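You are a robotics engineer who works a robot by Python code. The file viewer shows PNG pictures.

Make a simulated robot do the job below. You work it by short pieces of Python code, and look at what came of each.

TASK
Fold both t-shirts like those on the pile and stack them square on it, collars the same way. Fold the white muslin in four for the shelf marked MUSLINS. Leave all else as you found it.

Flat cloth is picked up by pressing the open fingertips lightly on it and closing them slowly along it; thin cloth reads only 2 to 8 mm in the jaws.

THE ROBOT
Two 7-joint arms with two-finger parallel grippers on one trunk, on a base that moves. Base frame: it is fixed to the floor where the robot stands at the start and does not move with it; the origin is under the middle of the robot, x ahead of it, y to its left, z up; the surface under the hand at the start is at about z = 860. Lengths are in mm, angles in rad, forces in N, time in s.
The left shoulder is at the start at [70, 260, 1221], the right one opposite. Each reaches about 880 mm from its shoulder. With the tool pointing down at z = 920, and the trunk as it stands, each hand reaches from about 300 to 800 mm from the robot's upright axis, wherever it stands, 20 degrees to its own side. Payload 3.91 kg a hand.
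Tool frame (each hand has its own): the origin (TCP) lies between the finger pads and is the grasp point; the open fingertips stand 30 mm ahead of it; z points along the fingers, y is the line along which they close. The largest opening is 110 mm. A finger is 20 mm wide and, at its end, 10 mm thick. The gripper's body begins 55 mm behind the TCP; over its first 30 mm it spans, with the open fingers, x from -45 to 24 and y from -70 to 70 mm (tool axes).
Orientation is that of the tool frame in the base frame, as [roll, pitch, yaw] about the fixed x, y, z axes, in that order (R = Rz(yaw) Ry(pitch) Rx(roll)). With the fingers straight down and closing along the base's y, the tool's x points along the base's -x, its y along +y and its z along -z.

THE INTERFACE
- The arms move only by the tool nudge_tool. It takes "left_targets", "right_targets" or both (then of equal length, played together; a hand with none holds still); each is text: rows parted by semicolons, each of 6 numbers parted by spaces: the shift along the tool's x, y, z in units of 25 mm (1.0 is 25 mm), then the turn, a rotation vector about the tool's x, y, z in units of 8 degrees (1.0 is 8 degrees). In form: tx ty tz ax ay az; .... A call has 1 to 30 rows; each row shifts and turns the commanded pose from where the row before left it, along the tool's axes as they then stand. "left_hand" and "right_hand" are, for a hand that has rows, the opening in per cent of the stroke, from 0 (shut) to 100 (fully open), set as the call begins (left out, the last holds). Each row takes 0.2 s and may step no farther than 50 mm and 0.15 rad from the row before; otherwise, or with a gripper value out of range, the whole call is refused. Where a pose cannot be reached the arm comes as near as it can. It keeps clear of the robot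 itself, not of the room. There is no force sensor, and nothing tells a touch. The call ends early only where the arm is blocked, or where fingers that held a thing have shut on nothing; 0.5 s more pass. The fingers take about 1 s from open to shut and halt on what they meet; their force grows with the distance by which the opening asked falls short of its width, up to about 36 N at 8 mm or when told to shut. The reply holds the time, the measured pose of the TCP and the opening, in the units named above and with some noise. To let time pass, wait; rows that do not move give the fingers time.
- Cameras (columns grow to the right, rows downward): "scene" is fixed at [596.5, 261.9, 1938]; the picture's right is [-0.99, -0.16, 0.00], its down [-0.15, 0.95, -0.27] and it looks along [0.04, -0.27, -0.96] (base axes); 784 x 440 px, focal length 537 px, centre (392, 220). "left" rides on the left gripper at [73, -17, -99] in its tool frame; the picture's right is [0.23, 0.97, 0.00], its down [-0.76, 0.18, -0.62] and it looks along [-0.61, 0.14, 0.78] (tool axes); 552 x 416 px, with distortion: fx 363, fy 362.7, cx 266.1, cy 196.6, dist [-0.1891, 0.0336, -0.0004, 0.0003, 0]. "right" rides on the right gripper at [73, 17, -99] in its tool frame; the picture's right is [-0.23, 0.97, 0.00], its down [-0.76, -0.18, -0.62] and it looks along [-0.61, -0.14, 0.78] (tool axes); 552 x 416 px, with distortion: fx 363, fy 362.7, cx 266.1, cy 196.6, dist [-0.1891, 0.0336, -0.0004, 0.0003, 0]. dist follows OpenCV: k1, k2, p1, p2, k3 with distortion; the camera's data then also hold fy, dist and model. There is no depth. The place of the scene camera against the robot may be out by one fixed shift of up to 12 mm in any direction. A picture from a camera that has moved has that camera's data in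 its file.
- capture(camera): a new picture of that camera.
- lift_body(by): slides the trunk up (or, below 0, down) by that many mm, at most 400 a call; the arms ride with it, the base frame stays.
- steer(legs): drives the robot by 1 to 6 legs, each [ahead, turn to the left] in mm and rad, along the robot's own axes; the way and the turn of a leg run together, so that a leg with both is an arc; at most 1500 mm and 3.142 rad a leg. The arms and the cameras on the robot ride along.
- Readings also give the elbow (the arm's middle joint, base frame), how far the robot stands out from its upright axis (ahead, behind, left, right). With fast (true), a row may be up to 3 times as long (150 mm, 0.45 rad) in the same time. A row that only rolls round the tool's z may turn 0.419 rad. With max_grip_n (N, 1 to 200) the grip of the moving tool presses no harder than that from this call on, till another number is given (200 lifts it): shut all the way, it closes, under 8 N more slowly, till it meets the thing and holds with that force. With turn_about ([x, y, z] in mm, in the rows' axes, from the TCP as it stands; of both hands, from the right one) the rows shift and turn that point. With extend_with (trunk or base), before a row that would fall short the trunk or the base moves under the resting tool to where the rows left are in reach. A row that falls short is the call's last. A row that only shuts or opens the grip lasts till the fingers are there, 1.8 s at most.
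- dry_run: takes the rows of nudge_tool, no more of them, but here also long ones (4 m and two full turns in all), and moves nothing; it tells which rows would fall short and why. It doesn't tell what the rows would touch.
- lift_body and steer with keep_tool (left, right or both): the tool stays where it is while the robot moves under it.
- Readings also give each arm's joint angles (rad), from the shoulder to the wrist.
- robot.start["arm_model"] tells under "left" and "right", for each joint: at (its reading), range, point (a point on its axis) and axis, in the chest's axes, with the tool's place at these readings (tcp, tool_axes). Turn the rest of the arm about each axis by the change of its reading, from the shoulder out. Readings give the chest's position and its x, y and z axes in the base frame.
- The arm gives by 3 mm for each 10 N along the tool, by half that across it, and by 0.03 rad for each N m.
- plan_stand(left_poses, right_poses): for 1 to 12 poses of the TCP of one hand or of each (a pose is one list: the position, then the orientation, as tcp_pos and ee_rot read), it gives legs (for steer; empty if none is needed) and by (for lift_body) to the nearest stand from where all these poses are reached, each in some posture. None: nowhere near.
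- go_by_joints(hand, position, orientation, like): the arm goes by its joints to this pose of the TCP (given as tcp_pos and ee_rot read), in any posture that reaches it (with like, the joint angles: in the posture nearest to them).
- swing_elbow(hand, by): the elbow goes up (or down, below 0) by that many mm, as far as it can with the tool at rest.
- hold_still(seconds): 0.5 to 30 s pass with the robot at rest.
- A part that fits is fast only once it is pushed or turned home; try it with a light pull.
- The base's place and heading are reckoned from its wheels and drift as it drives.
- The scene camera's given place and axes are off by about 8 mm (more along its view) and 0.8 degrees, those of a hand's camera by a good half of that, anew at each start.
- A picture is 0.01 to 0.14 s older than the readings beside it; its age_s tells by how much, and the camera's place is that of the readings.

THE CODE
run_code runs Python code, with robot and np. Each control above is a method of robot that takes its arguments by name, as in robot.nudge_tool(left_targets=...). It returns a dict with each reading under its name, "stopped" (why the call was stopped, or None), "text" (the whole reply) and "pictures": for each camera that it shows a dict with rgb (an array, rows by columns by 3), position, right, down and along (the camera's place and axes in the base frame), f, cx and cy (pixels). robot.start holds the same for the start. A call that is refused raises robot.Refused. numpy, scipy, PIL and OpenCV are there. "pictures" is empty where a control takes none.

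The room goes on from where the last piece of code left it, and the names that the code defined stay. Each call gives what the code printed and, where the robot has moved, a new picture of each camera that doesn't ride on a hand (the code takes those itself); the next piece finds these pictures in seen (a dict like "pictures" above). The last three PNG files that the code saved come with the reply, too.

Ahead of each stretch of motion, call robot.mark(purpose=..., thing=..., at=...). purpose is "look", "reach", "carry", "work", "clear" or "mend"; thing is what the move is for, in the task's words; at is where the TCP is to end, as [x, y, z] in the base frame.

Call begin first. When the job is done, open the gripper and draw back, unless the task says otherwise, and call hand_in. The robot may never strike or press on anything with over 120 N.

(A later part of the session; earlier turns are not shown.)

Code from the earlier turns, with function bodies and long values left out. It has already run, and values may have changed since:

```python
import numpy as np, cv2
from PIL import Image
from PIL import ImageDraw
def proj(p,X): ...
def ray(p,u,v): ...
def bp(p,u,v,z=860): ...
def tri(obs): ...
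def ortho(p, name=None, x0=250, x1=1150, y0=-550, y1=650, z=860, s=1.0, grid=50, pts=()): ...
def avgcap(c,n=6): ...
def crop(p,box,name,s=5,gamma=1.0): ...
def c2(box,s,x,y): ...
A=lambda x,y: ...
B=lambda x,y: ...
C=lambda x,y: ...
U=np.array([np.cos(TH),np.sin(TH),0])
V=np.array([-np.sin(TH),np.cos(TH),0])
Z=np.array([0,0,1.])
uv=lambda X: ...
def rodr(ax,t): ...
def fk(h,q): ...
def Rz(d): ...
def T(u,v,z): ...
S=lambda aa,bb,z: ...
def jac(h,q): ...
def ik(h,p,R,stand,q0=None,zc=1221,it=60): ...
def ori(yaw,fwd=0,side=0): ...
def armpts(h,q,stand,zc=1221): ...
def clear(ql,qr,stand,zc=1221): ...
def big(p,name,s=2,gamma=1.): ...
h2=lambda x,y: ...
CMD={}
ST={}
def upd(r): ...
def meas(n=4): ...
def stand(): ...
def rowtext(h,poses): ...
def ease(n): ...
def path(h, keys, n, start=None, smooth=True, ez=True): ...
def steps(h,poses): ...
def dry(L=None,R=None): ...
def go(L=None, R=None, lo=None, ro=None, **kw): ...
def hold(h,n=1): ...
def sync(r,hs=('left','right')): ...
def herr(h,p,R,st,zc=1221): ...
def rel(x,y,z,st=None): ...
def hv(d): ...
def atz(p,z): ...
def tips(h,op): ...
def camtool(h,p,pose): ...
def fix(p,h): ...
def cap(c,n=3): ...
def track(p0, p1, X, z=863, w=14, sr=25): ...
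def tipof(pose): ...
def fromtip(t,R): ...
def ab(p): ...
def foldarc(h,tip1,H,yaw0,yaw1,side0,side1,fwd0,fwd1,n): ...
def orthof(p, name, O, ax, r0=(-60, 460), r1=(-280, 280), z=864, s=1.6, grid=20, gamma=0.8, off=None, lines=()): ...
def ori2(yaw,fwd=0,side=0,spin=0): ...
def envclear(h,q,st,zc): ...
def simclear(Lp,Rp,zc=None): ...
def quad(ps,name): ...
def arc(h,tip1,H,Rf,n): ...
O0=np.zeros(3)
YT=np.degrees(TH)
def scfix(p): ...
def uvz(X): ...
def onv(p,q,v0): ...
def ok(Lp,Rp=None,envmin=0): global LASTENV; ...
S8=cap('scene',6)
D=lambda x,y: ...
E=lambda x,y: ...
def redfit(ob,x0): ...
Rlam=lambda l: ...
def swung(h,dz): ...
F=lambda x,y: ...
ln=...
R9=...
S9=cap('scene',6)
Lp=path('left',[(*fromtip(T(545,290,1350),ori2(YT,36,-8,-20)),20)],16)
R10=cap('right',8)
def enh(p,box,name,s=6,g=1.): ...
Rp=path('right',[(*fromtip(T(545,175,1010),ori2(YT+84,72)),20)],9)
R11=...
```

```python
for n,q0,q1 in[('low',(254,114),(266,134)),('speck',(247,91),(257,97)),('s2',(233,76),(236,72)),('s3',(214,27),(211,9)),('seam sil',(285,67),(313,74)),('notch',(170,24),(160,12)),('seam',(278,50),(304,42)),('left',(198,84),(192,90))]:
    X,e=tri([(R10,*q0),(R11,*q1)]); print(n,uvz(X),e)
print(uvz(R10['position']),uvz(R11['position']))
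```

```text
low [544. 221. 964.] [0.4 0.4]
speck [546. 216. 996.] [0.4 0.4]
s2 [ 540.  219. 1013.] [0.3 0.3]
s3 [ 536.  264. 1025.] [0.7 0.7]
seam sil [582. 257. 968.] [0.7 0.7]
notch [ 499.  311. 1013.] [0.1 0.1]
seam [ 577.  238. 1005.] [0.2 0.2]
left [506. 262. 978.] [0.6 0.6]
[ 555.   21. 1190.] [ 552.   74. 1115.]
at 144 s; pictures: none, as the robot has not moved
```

```python
Rp=path('right',[(*fromtip(T(546,246,976),ori2(YT+84,72)),20)],7)
if ok(None,Rp):
    r=go(None,Rp)
    R12=cap('right')
    robot.mark(purpose='work',thing='teal t-shirt, grip the shoulder',at=list(Rp[-1][0]))
    r=go(None,hold('right'),ro=0,max_grip_n=25)
    R13=cap('right'); quad([R12,R13],'a.png')
```

```text
clear 304 at 1 ikerr 0 0 env {'r_jar': (79, 4)} qend [ 2.73  0.63 -1.77  2.02 -1.29  0.47 -0.53] [ 1.31  0.35 -1.81  1.94 -0.02 -0.29 -1.85]
R steps [14.28  0.  ]
every row is in reach
right at [580.9, 64.7, 985.1] err [-0.4 -0.9 -0.2] [ 1. -2.  0.] open 50.2 q [1.314, 0.358, -1.812, 1.941, -0.016, -0.278, -1.852] elb [ 545. -264.] 1120.0
right at [580.8, 64.5, 985.2] err [-0.5 -1.1 -0.1] [ 1. -0.  1.] open 4.0 q [1.312, 0.36, -1.81, 1.943, -0.017, -0.278, -1.85] elb [ 545. -265.] 1120.0
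at 148 s; pictures: scene, a.png
```

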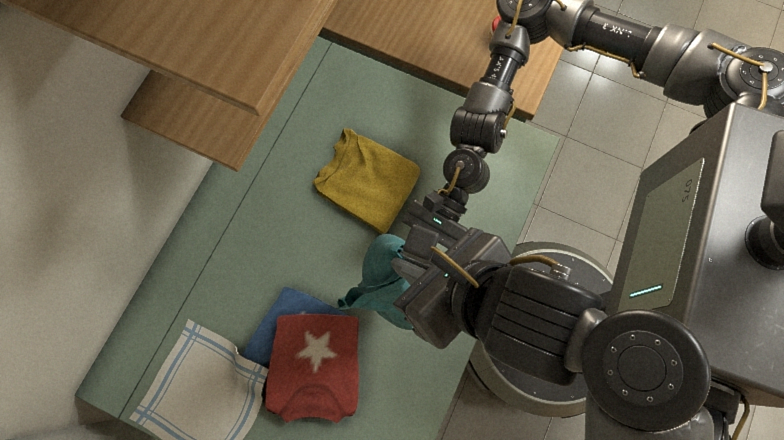

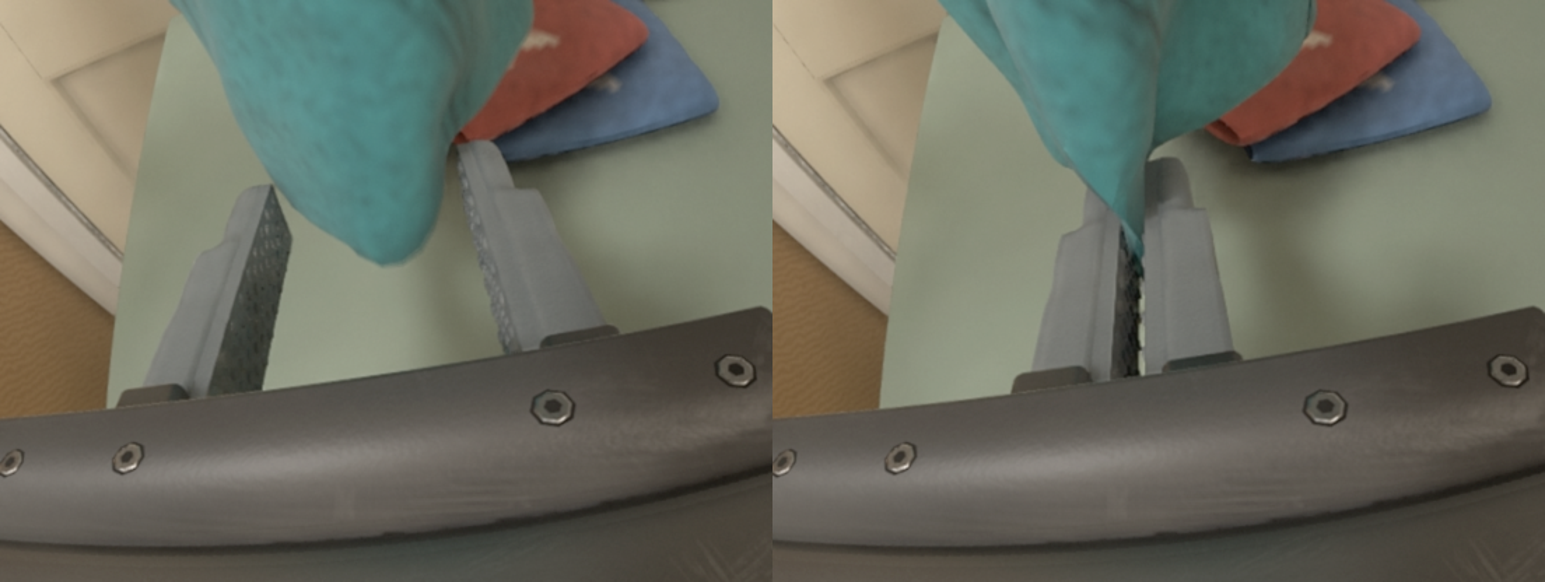

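```python
Rp=path('right',[(*fromtip(T(535,110,1090),ori2(YT+82,66)),8),(*fromtip(T(510,-70,1335),ori2(YT+70,50)),20)],20)
Lp=path('left',[(*fromtip(T(535,300,1260),ori2(YT,30,-12,-15)),8),(*fromtip(T(510,170,1050),ori2(YT,14,-20,-5)),20)],20)
print([round(np.linalg.norm(tipof(p)-tipof(q))) for p,q in zip(Lp,Rp)],np.linalg.norm(tipof(CMD['left'])-tipof(CMD['right'])))
if ok(Lp,Rp):
    robot.mark(purpose='carry',thing='teal t-shirt, hold it up by the shoulder',at=list(Rp[-1][0]))
    r=go(Lp,Rp)
    R10=cap('right');L10=cap('left');S10=cap('scene'); big(L10,'a.png',gamma=.7);big(R10,'b.png',gamma=.7);big(S10,'c.png')
```

```text
[367, 355, 341, 325, 308, 291, 274, 260, 249, 242, 238, 239, 245, 257, 274, 293, 315, 336, 356, 373] 376.5806686488301
clear 231 at 12 ikerr 0 0 env {'r_jar': (82, 0)} qend [ 2.1   0.47 -1.85  2.35 -0.93 -0.01  0.13] [ 2.55  1.02 -1.61  2.2  -0.87  0.61 -0.92]
L steps [25.14  0.04]
R steps [31.19  0.04]
every row is in reach
left at [531.9, 40.1, 1078.1] err [-1.1 -0.1  0.7] [-13.   6.   1.] open 2.8 q [2.094, 0.468, -1.852, 2.354, -0.915, -0.012, 0.138] elb [437. 498.] 1389.0
right at [460.5, -221.4, 1352.7] err [ 0.7  0.3 -1.6] [-2.  7.  3.] open 4.0 q [2.531, 1.023, -1.607, 2.194, -0.876, 0.616, -0.932] elb [ 341. -485.] 1404.0
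at 154 s; pictures: scene, a.png, b.png, c.png
```

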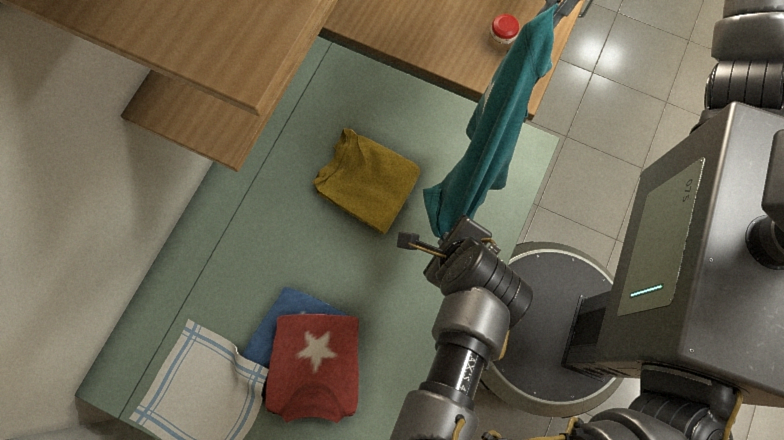

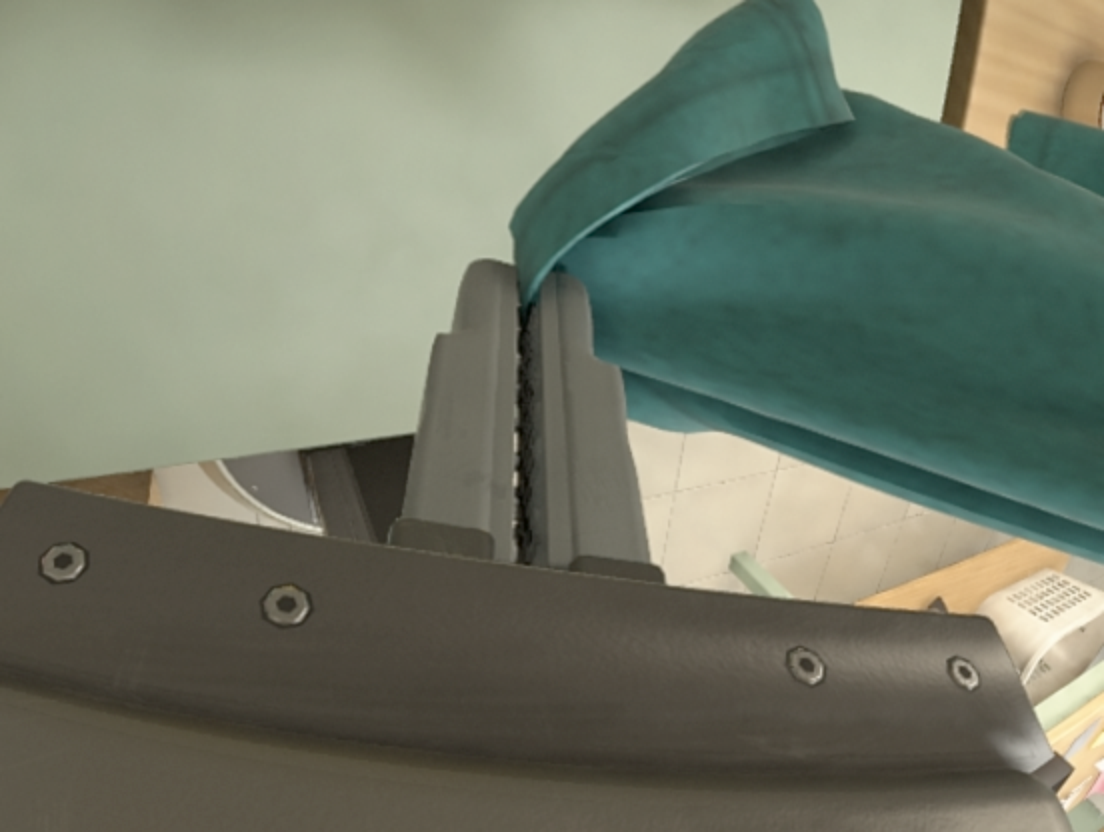

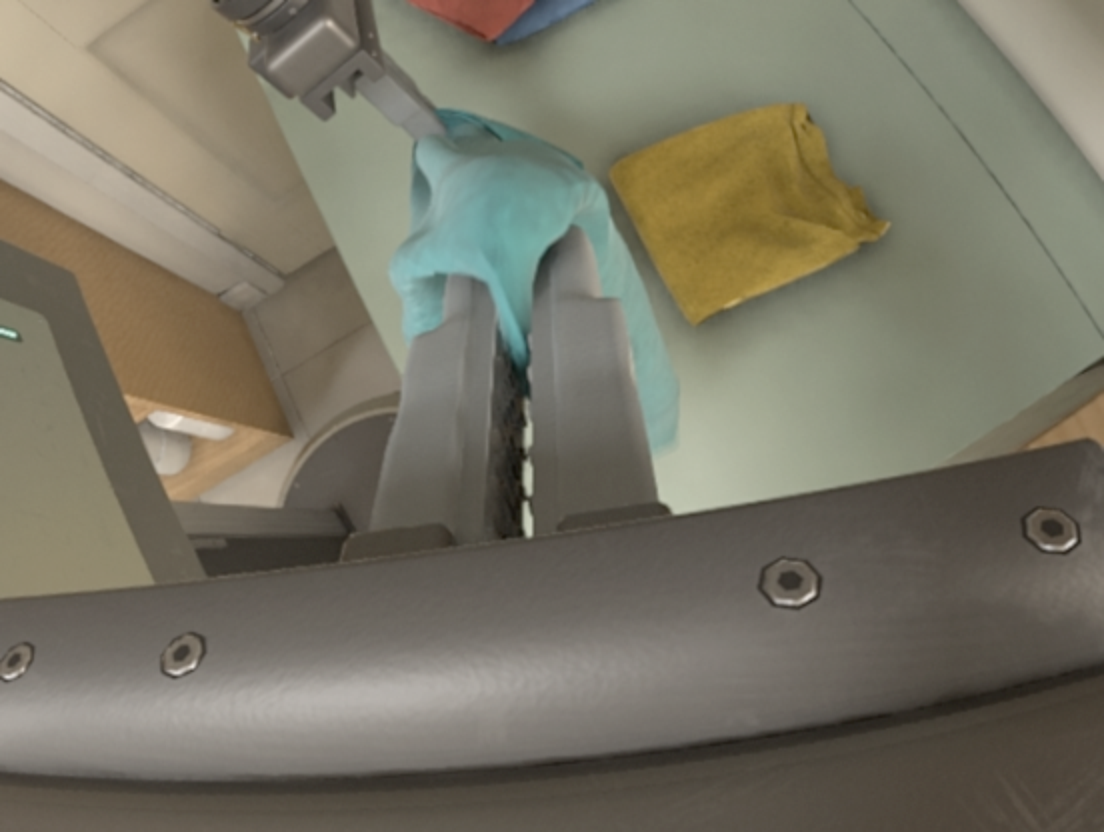

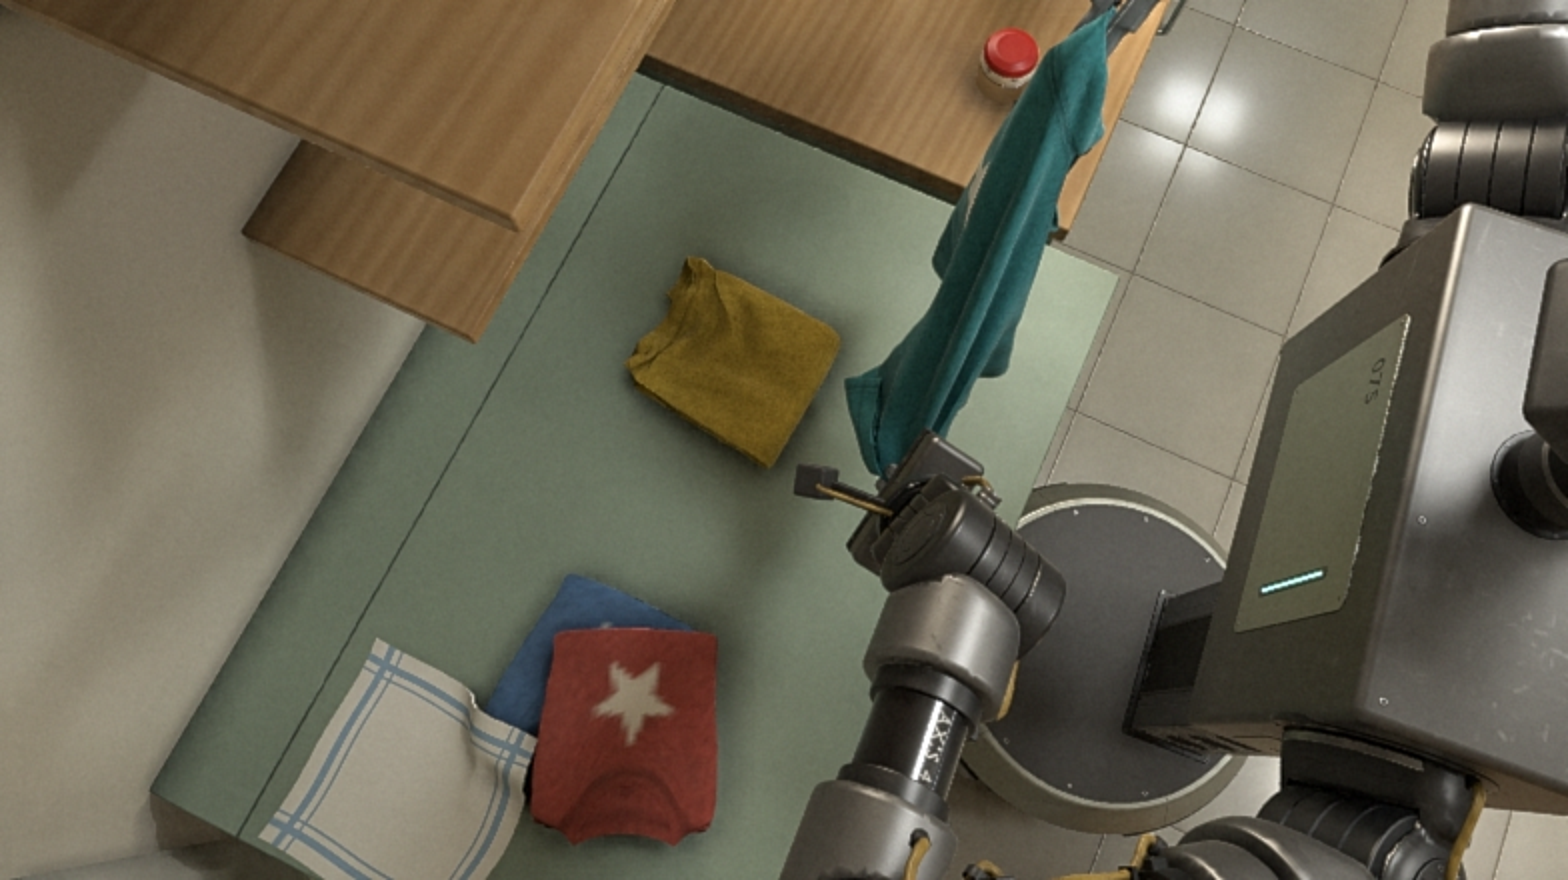

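```python
Lp=path('left',[(*fromtip(T(510,50,1005),ori2(YT,10,-24,0)),20)],7)
if ok(Lp):
    r=go(Lp)
    Lp=hold('left',1)+path('left',[(*fromtip(T(540,190,1010),ori2(YT+5,12,-15,0)),7),(*fromtip(T(700,450,960),ori2(YT+5,18,-4,0)),16),(*fromtip(T(737,510,915),ori2(YT,18,0,0)),20)],22)
    if ok(Lp):
        robot.mark(purpose='reach',thing='muslin, corner lying on the pile',at=list(T(728,510,910)))
        r=go(Lp,lo=32)
        R10=cap('right');L10=cap('left');S10=cap('scene'); big(L10,'a.png',gamma=.7);big(R10,'b.png',gamma=.7)
```

```text
clear 236 at 6 ikerr 0 0 env {} qend [ 1.94  0.16 -1.84  2.16 -0.85 -0.1   0.3 ] [ 2.53  1.02 -1.61  2.19 -0.88  0.62 -0.93]
L steps [22.94  0.03]
every row is in reach
left at [501.8, -74.1, 1031.4] err [-1.8  0.1 -0.6] [-4.  3. -3.] open 2.8 q [1.939, 0.162, -1.834, 2.155, -0.855, -0.101, 0.304] elb [494. 390.] 1349.0
clear 237 at 0 ikerr 0 0 env {} qend [ 1.84  0.66 -2.26  1.33 -0.84  0.14 -0.92] [ 2.53  1.03 -1.61  2.19 -0.87  0.62 -0.93]
L steps [44.7   0.03]
every row is in reach
left at [835.6, 300.5, 942.3] err [-1.4  2.1 -1.2] [ 1.  3. -2.] open 31.7 q [1.815, 0.672, -2.206, 1.325, -0.881, 0.12, -0.944] elb [429. 569.] 1278.0
at 163 s; pictures: scene, a.png, b.png
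```

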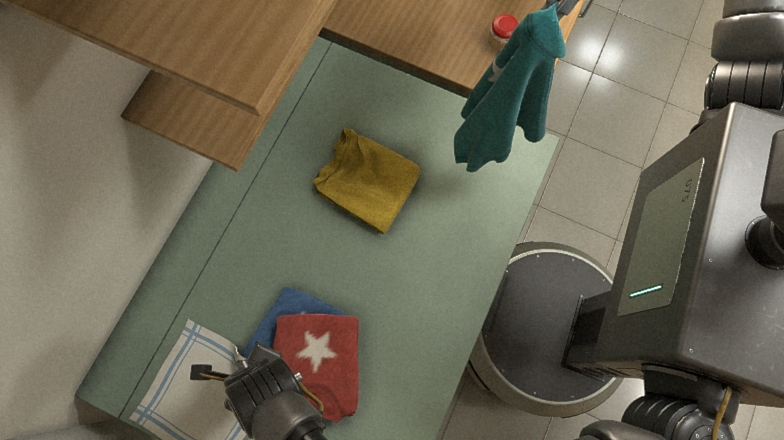

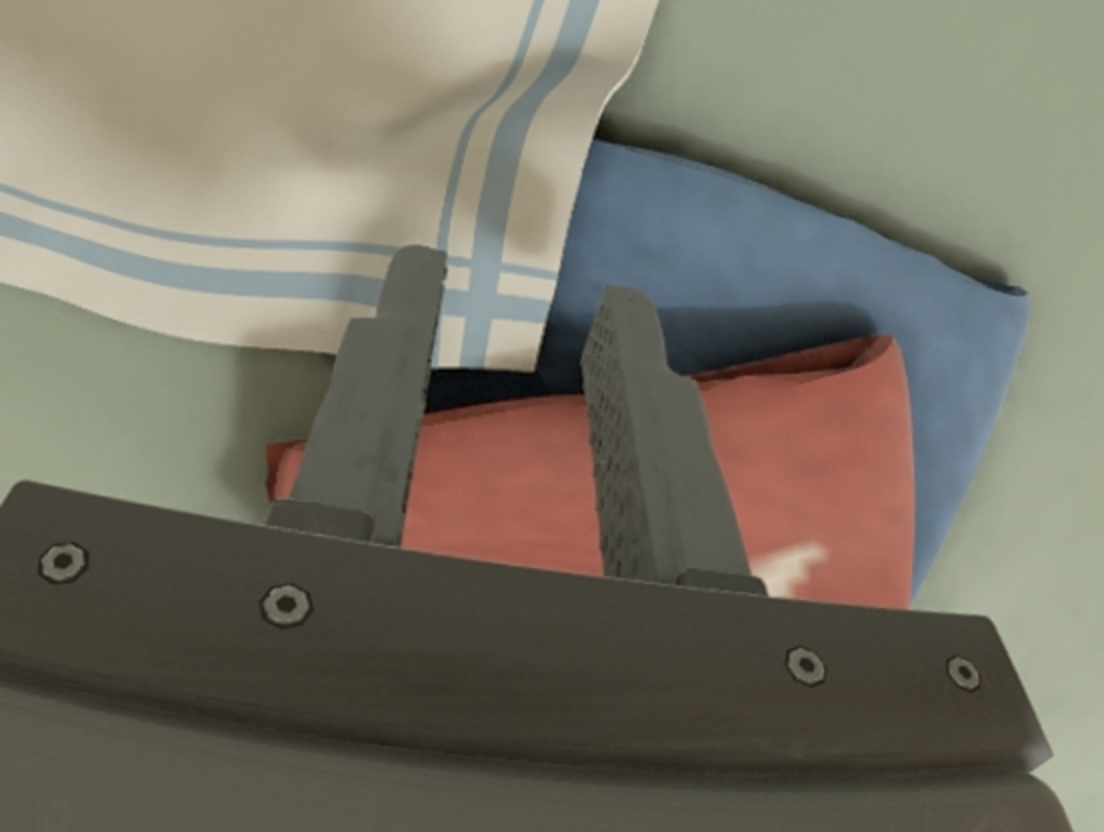

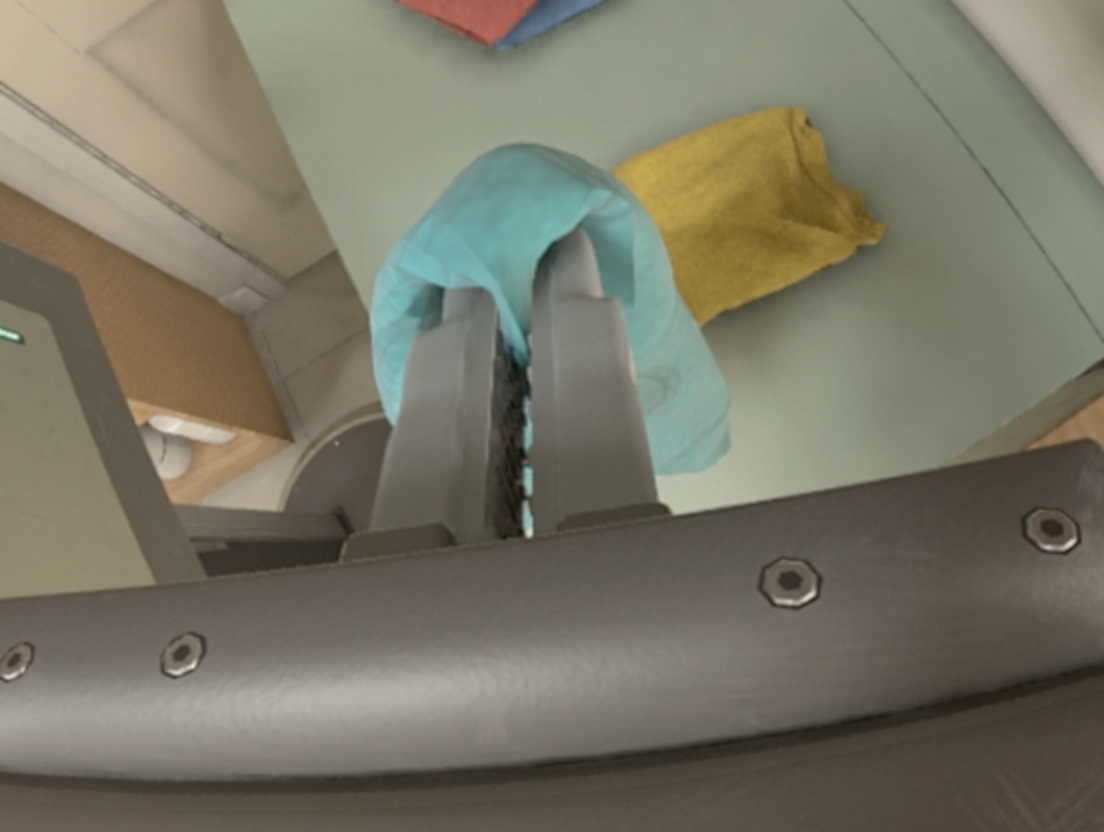

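```python
for q in[(537,372),(560,270),(596,138),(480,303)]: print(q,uvz(bp(L10,*h2(*q),880)))
print('red edge',uvz(bp(L10,*h2(580,394),890)),uvz(bp(L10,*h2(430,413),890)))
X,e=tri([(L10,*h2(480,303)),(scfix(S9),*h2(513,744))]); print(uvz(X),e)
Lp=path('left',[fromtip(T(737,508,881),ori2(YT,16,0,0))],6)
r=go(Lp); L11=cap('left'); big(L11,'a.png',gamma=.7)
```

```text
(537, 372) [710. 499. 880.]
(560, 270) [739. 499. 880.]
(596, 138) [773. 498. 880.]
(480, 303) [726. 518. 880.]
red edge [710. 488. 890.] [697. 526. 890.]
[729. 516. 889.] [2.6 2.6]
left at [835.9, 297.5, 913.4] err [-1.6  1.3  3.6] [-1. -9. -1.] open 31.8 q [1.733, 0.653, -2.161, 1.264, -0.89, 0.11, -0.979] elb [438. 564.] 1254.0
at 164 s; pictures: scene, a.png
```

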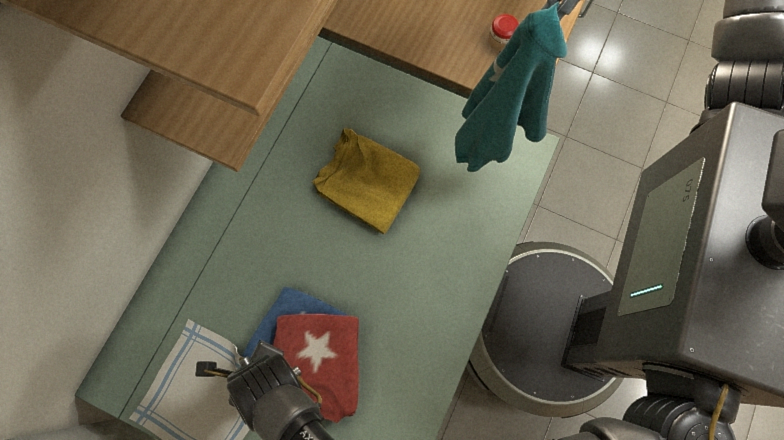

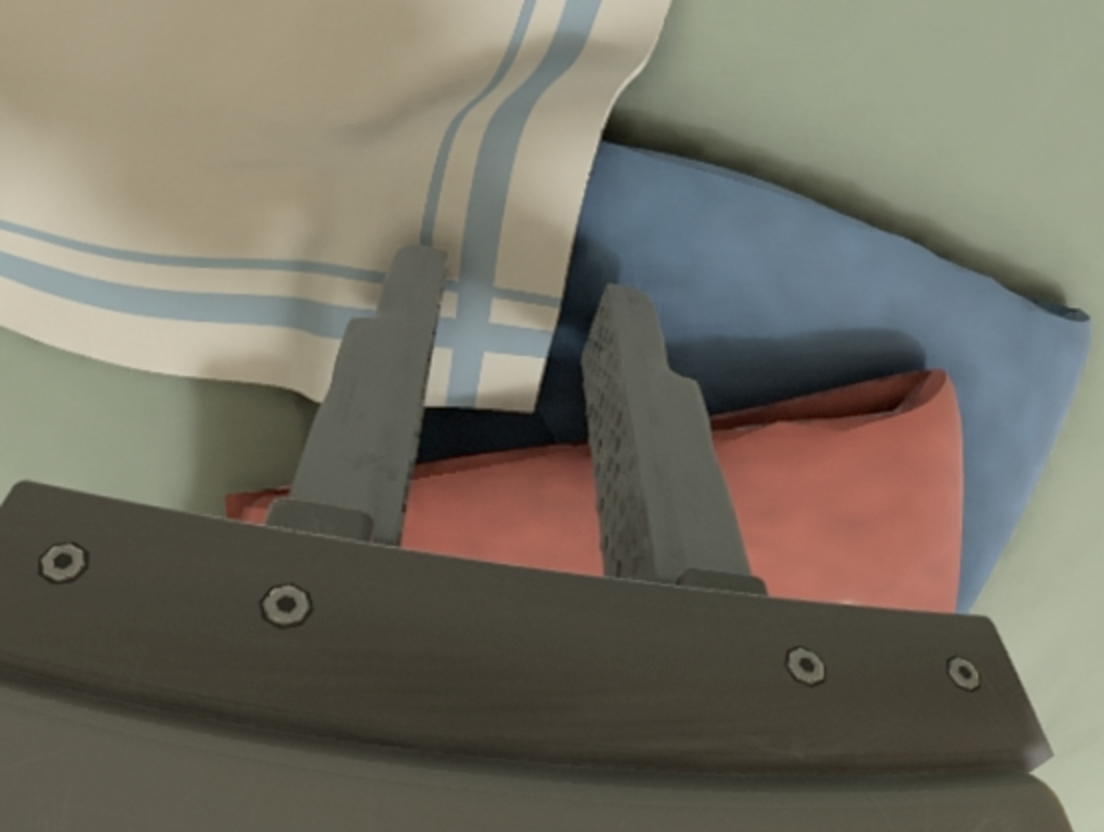

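```python
robot.mark(purpose='mend',thing='muslin, take its corner off the pile',at=list(T(815,590,905)))
r=go([fromtip(T(737,508,884),ori2(YT,16,0,0))])
r=go(hold('left'),lo=0,max_grip_n=7); L11=cap('left')
Lp=path('left',[fromtip(T(745,516,905),ori2(YT+4,18,0,0))],4)
r=go(Lp,lo=0,max_grip_n=20); L12=cap('left'); quad([L11,L12],'a.png')
```

```text
left at [836.4, 297.6, 913.5] err [-1.1  1.4  0.7] [ 1. -2. -1.] open 31.6 q [1.735, 0.648, -2.161, 1.257, -0.897, 0.12, -0.981] elb [439. 563.] 1254.0
left at [836.1, 297.3, 913.8] err [-1.4  1.1  1. ] [ 2. -5. -0.] open 2.2 q [1.735, 0.649, -2.159, 1.26, -0.897, 0.113, -0.979] elb [439. 563.] 1254.0
left at [844.7, 303.1, 933.1] err [-1.5  1.6 -0.4] [ 1. -2. -3.] open 2.3 q [1.761, 0.663, -2.142, 1.265, -0.92, 0.089, -0.927] elb [435. 567.] 1263.0
at 169 s; pictures: scene, a.png
```

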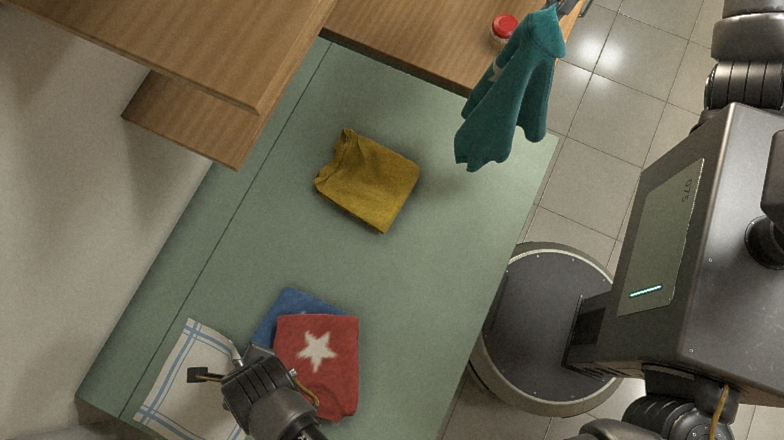

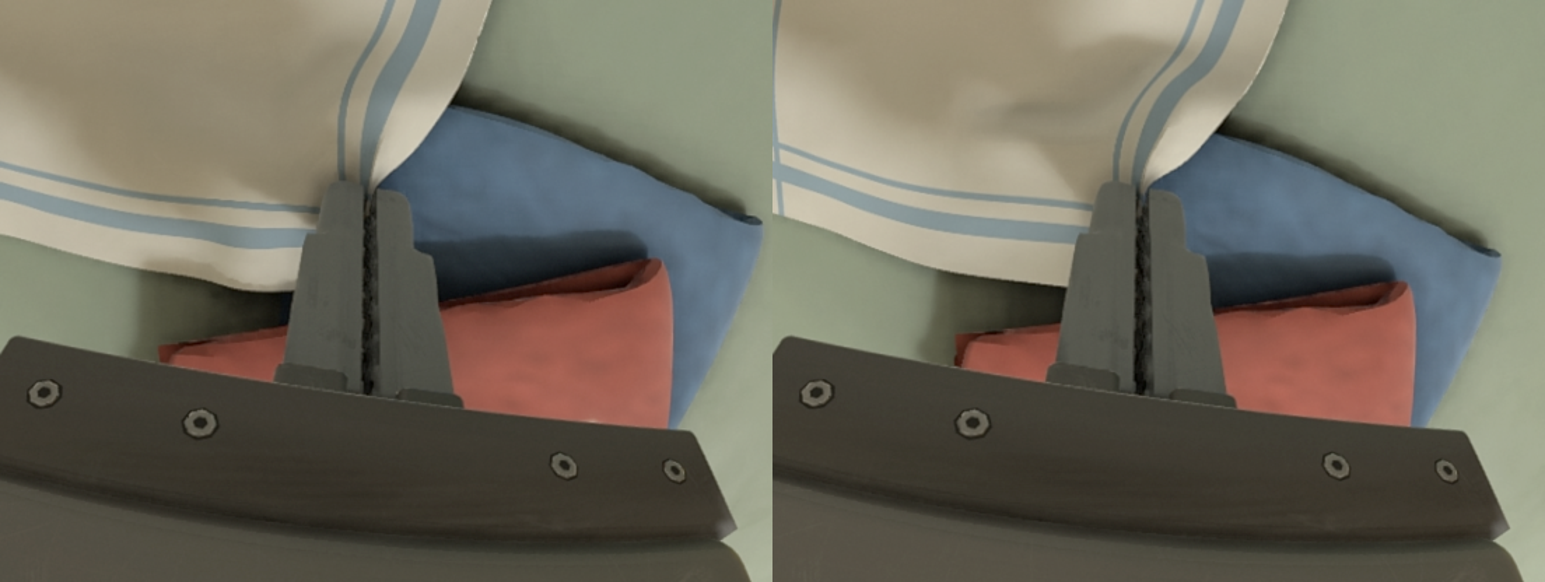

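```python
Lp=path('left',[(*fromtip(T(790,545,935),ori2(YT+14,26,0,0)),5),(*fromtip(T(852,585,882),ori2(YT+20,38,0,0)),11)],12)
if ok(Lp):
    r=go(Lp); L11=cap('left')
    Lp=hold('left',1)+path('left',[(*fromtip(T(858,590,905),ori2(YT+20,40,0,0)),3),(*fromtip(T(790,570,985),ori2(YT+20,28,0,0)),8)],8)
    if ok(Lp):
        robot.mark(purpose='clear',thing='muslin',at=list(Lp[-1][0]))
        r=go(Lp,lo=60); L12=cap('left'); quad([L11,L12],'a.png')
```

```text
clear 410 at 0 ikerr 0 0 env {'l_handle': (65, 11)} qend [ 1.57  0.55 -2.13  0.86 -0.61 -0.08 -0.85] [ 2.53  1.03 -1.61  2.19 -0.88  0.62 -0.93]
L steps [16.12  0.05]
every row is in reach
left at [957.0, 338.1, 904.7] err [-1.3  1.8 -0.9] [1. 0. 1.] open 2.3 q [1.562, 0.559, -2.103, 0.871, -0.625, -0.099, -0.857] elb [461. 535.] 1201.0
clear 410 at 0 ikerr 0 0 env {'l_handle': (60, 4)} qend [ 1.83  0.66 -2.08  1.14 -0.99 -0.01 -0.79] [ 2.53  1.03 -1.61  2.19 -0.88  0.62 -0.93]
L steps [27.18  0.05]
every row is in reach
left at [896.8, 340.8, 1011.1] err [-2.2  2.2 -0.4] [ 1. -5.  2.] open 60.1 q [1.845, 0.668, -2.096, 1.166, -0.972, -0.016, -0.766] elb [429. 567.] 1290.0
at 174 s; pictures: scene, a.png
```

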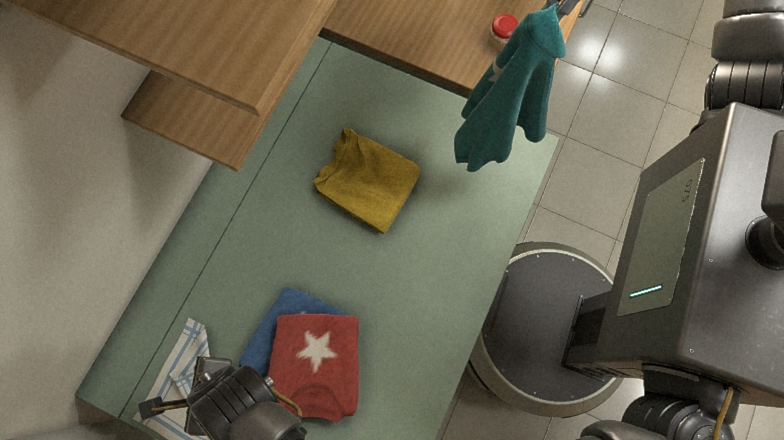

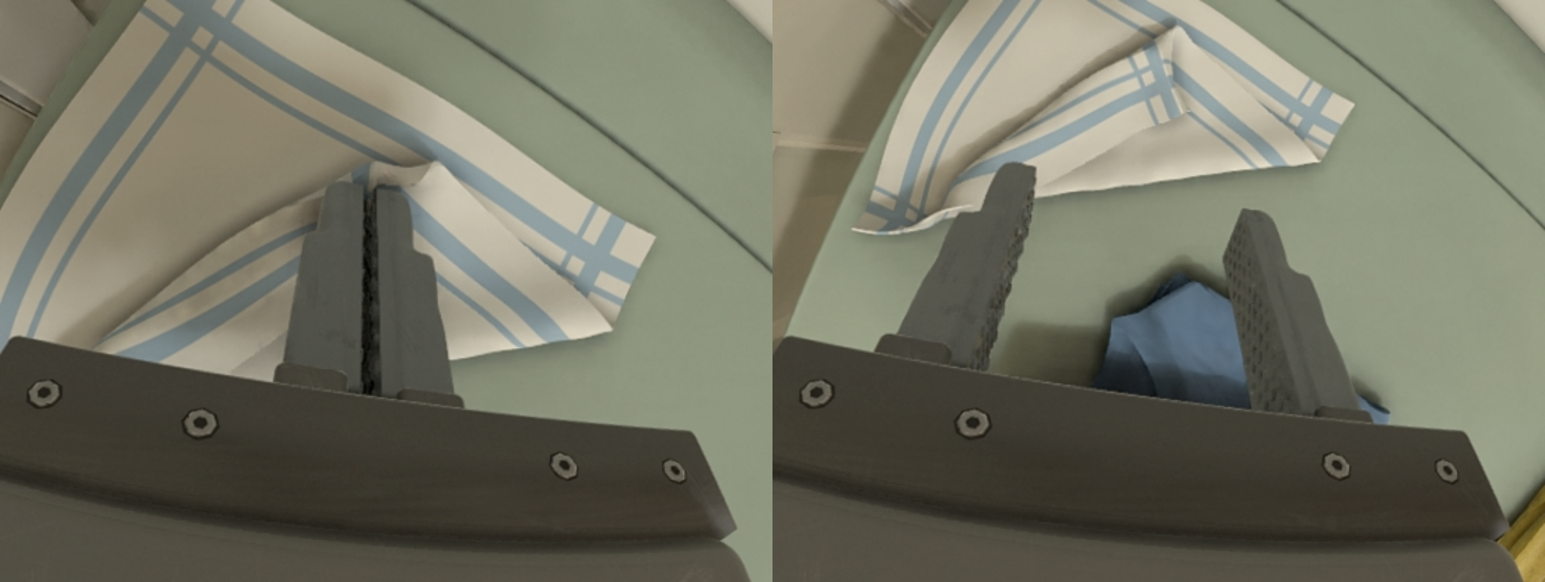

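```python
S11=cap('scene',6)
orthof(S11,'c.png',O0,U,r0=(500,820),r1=(300,620),z=894,s=3,lines=ln)
orthof(S8,'a.png',O0,U,r0=(500,820),r1=(300,620),z=878,s=3,lines=ln);
```

```text
at 174 s; pictures: c.png, a.png
```

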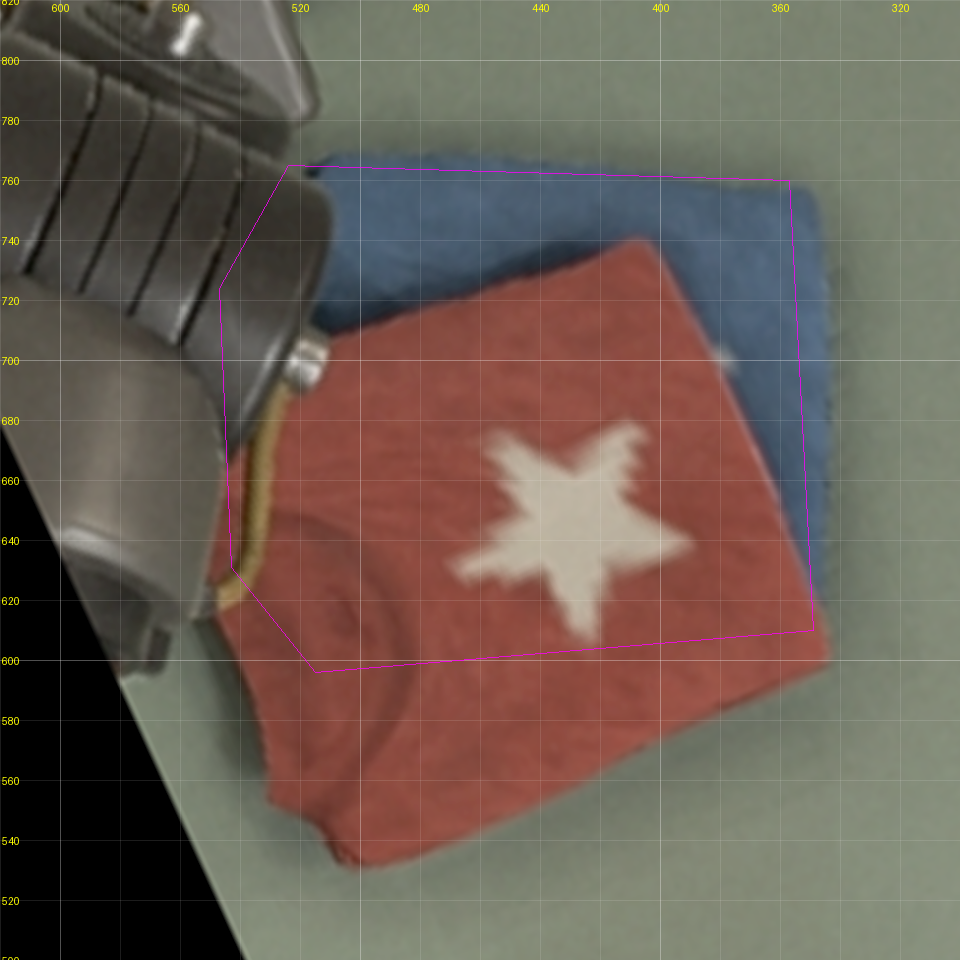

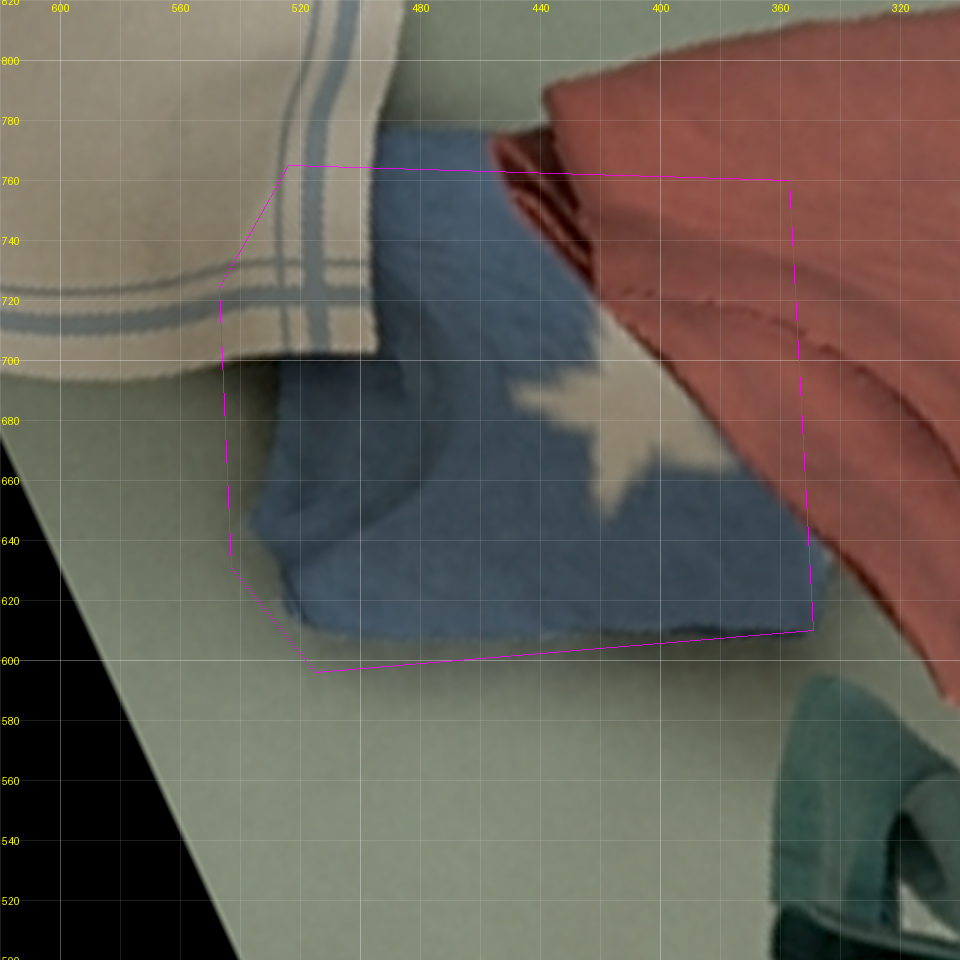

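```python
def tv(d): return np.cos(np.radians(d))*U+np.sin(np.radians(d))*V
m0=T(564,425.5,885); m1=T(602.5,438,885)
Lp=path('left',[(*fromtip(T(600,460,985),ori2(YT+23,10)),6),(*fromtip(m0-tv(23.7)*26+Z*40,ori2(YT+23.7,3)),9),(*fromtip(m0-tv(23.7)*22,ori2(YT+23.7,0)),12)],16)
if ok(Lp):
    robot.mark(purpose='mend',thing='red t-shirt of the pile, push it back square',at=list(m1-tv(4.8)*10+30*Z))
    r=go(Lp,lo=80); L11=cap('left')
    Lp=path('left',[(*fromtip(m0-tv(23.7)*10,ori2(YT+23.7,0)),2),(*fromtip((m0+m1)/2+V*2-tv(14)*10,ori2(YT+14,0)),7),(*fromtip(m1-tv(4.8)*13,ori2(YT+5.3,0)),12)],14)
    r=go(Lp); L12=cap('left');S11=cap('scene',4); quad([L11,L12],'a.png')
    orthof(S11,'c.png',O0,U,r0=(500,820),r1=(300,620),z=894,s=3,lines=ln)
```

```text
clear 410 at 0 ikerr 0 0 env {'l_handle': (84, 0)} qend [ 1.76  0.76 -2.03  1.95 -1.22  0.01 -0.09] [ 2.53  1.03 -1.61  2.19 -0.87  0.62 -0.93]
L steps [35.58  0.05]
every row is in reach
left at [633.5, 258.1, 914.5] err [-1.5  0.8 -0.5] [-0. -2.  0.] open 80.2 q [1.787, 0.752, -2.077, 1.958, -1.183, 0.012, -0.073] elb [412. 591.] 1270.0
left at [682.9, 266.1, 914.5] err [-1.5  1.4 -0.5] [ 5. -5.  5.] open 80.2 q [1.789, 0.709, -2.105, 1.751, -1.161, 0.089, -0.541] elb [422. 579.] 1272.0
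at 181 s; pictures: scene, a.png, c.png
```

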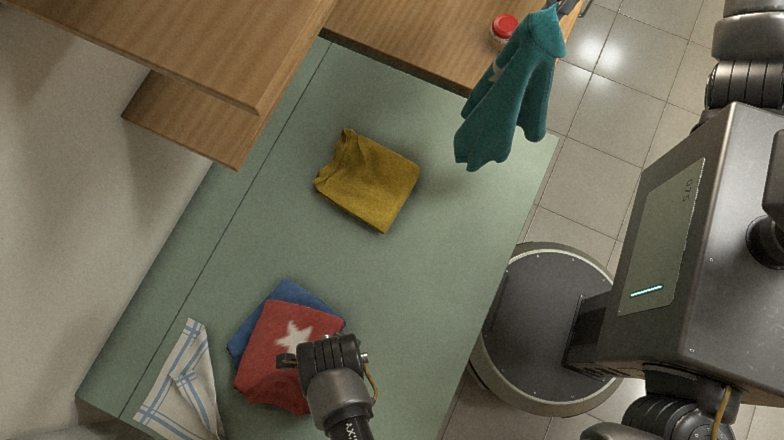

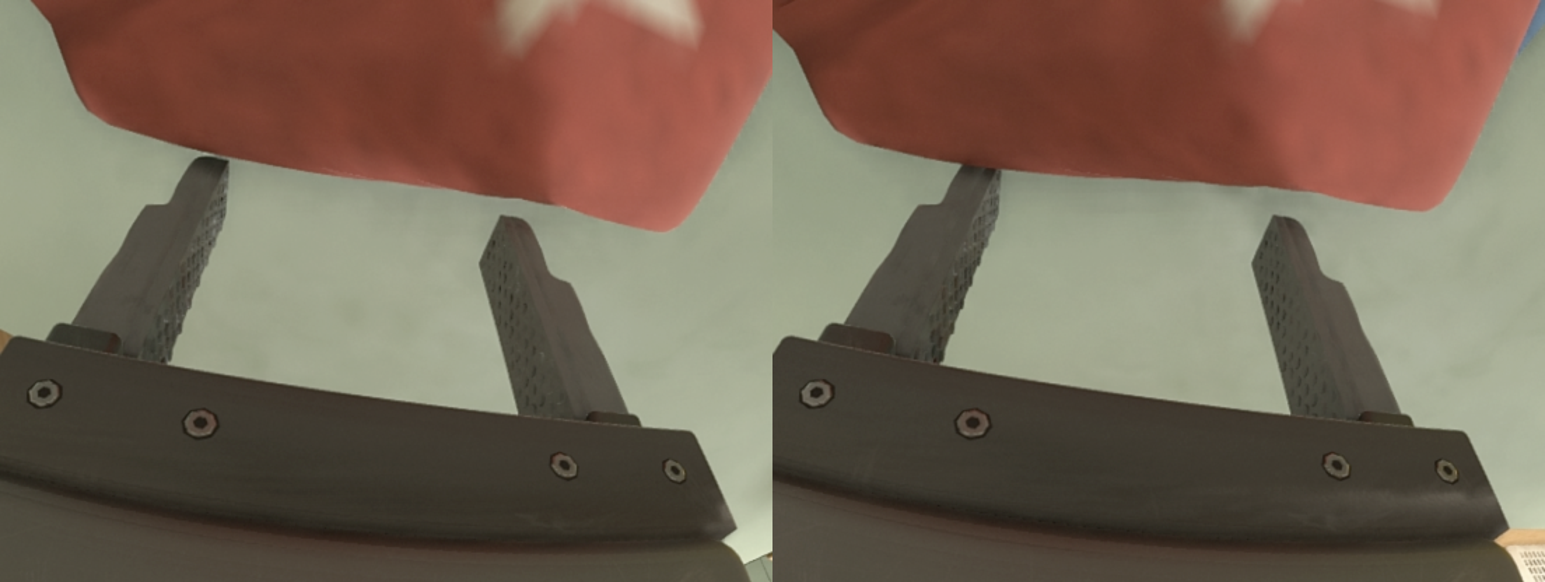

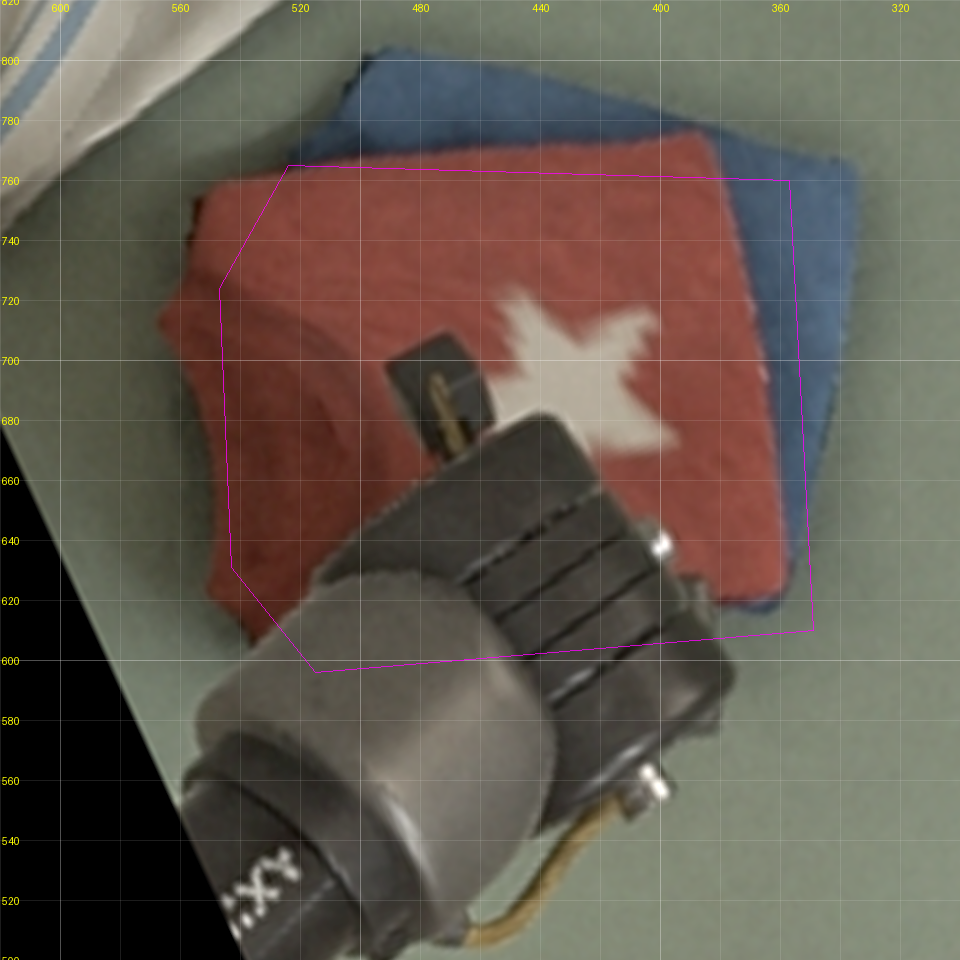

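```python
Sc=cap('scene',6)
big(Sc,'a.png',1.0)
orthof(Sc,'c.png',O0,U,r0=(500,920),r1=(280,700),z=890,s=2.5,lines=ln)
Lc=cap('left',4)
big(Lc,'b.png',1.0)
import inspect
print(CMD); print(ST)
```

```text
{'left': (array([684.4 , 264.67, 915.  ]), array([[ 0.98, -0.18,  0.  ],
       [-0.18, -0.98, -0.  ],
       [ 0.  ,  0.  , -1.  ]])), 'right': (array([ 459.79, -221.65, 1354.28]), array([[ 0.37,  0.82,  0.44],
       [ 0.52, -0.58,  0.62],
       [ 0.77, -0.  , -0.64]]))}
{'stopped': None, 'taken': '', 'left_tcp_pos': [682.9, 266.1, 914.5], 'left_ee_rot': [-3.136, -0.004, -0.171], 'right_tcp_pos': [459.6, -222.7, 1354.3], 'right_ee_rot': [-3.136, -0.874, 0.949], 'robot x, y, heading': [108.8, 32.8, -0.181], 't': 181.1, 'left_opening': 80.2, 'left_joint angles': [1.789, 0.709, -2.105, 1.751, -1.161, 0.089, -0.541], 'left_elbow': [561.0, 446.0, 1272.0], 'right_opening': 4.0, 'right_joint angles': [2.532, 1.028, -1.606, 2.194, -0.873, 0.614, -0.932], 'right_elbow': [198.0, -559.0, 1402.0], "left joints allow a turn about the tool's z of": [2.443, -3.491], "right joints allow a turn about the tool's z of": [3.84, -2.094], 'trunk travel left (down, up)': [-731.0, 209.0], 'stands out': [620.0, 280.0, 570.0, 630.0], 'chest position': [107.8, 36.1, 1221.2], 'chest axes': [[0.9831, -0.183, -0.0001], [0.183, 0.9831, 0.0001], [0.0001, -0.0001, 1.0]]}
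at 181 s; pictures: a.png, c.png, b.png
```

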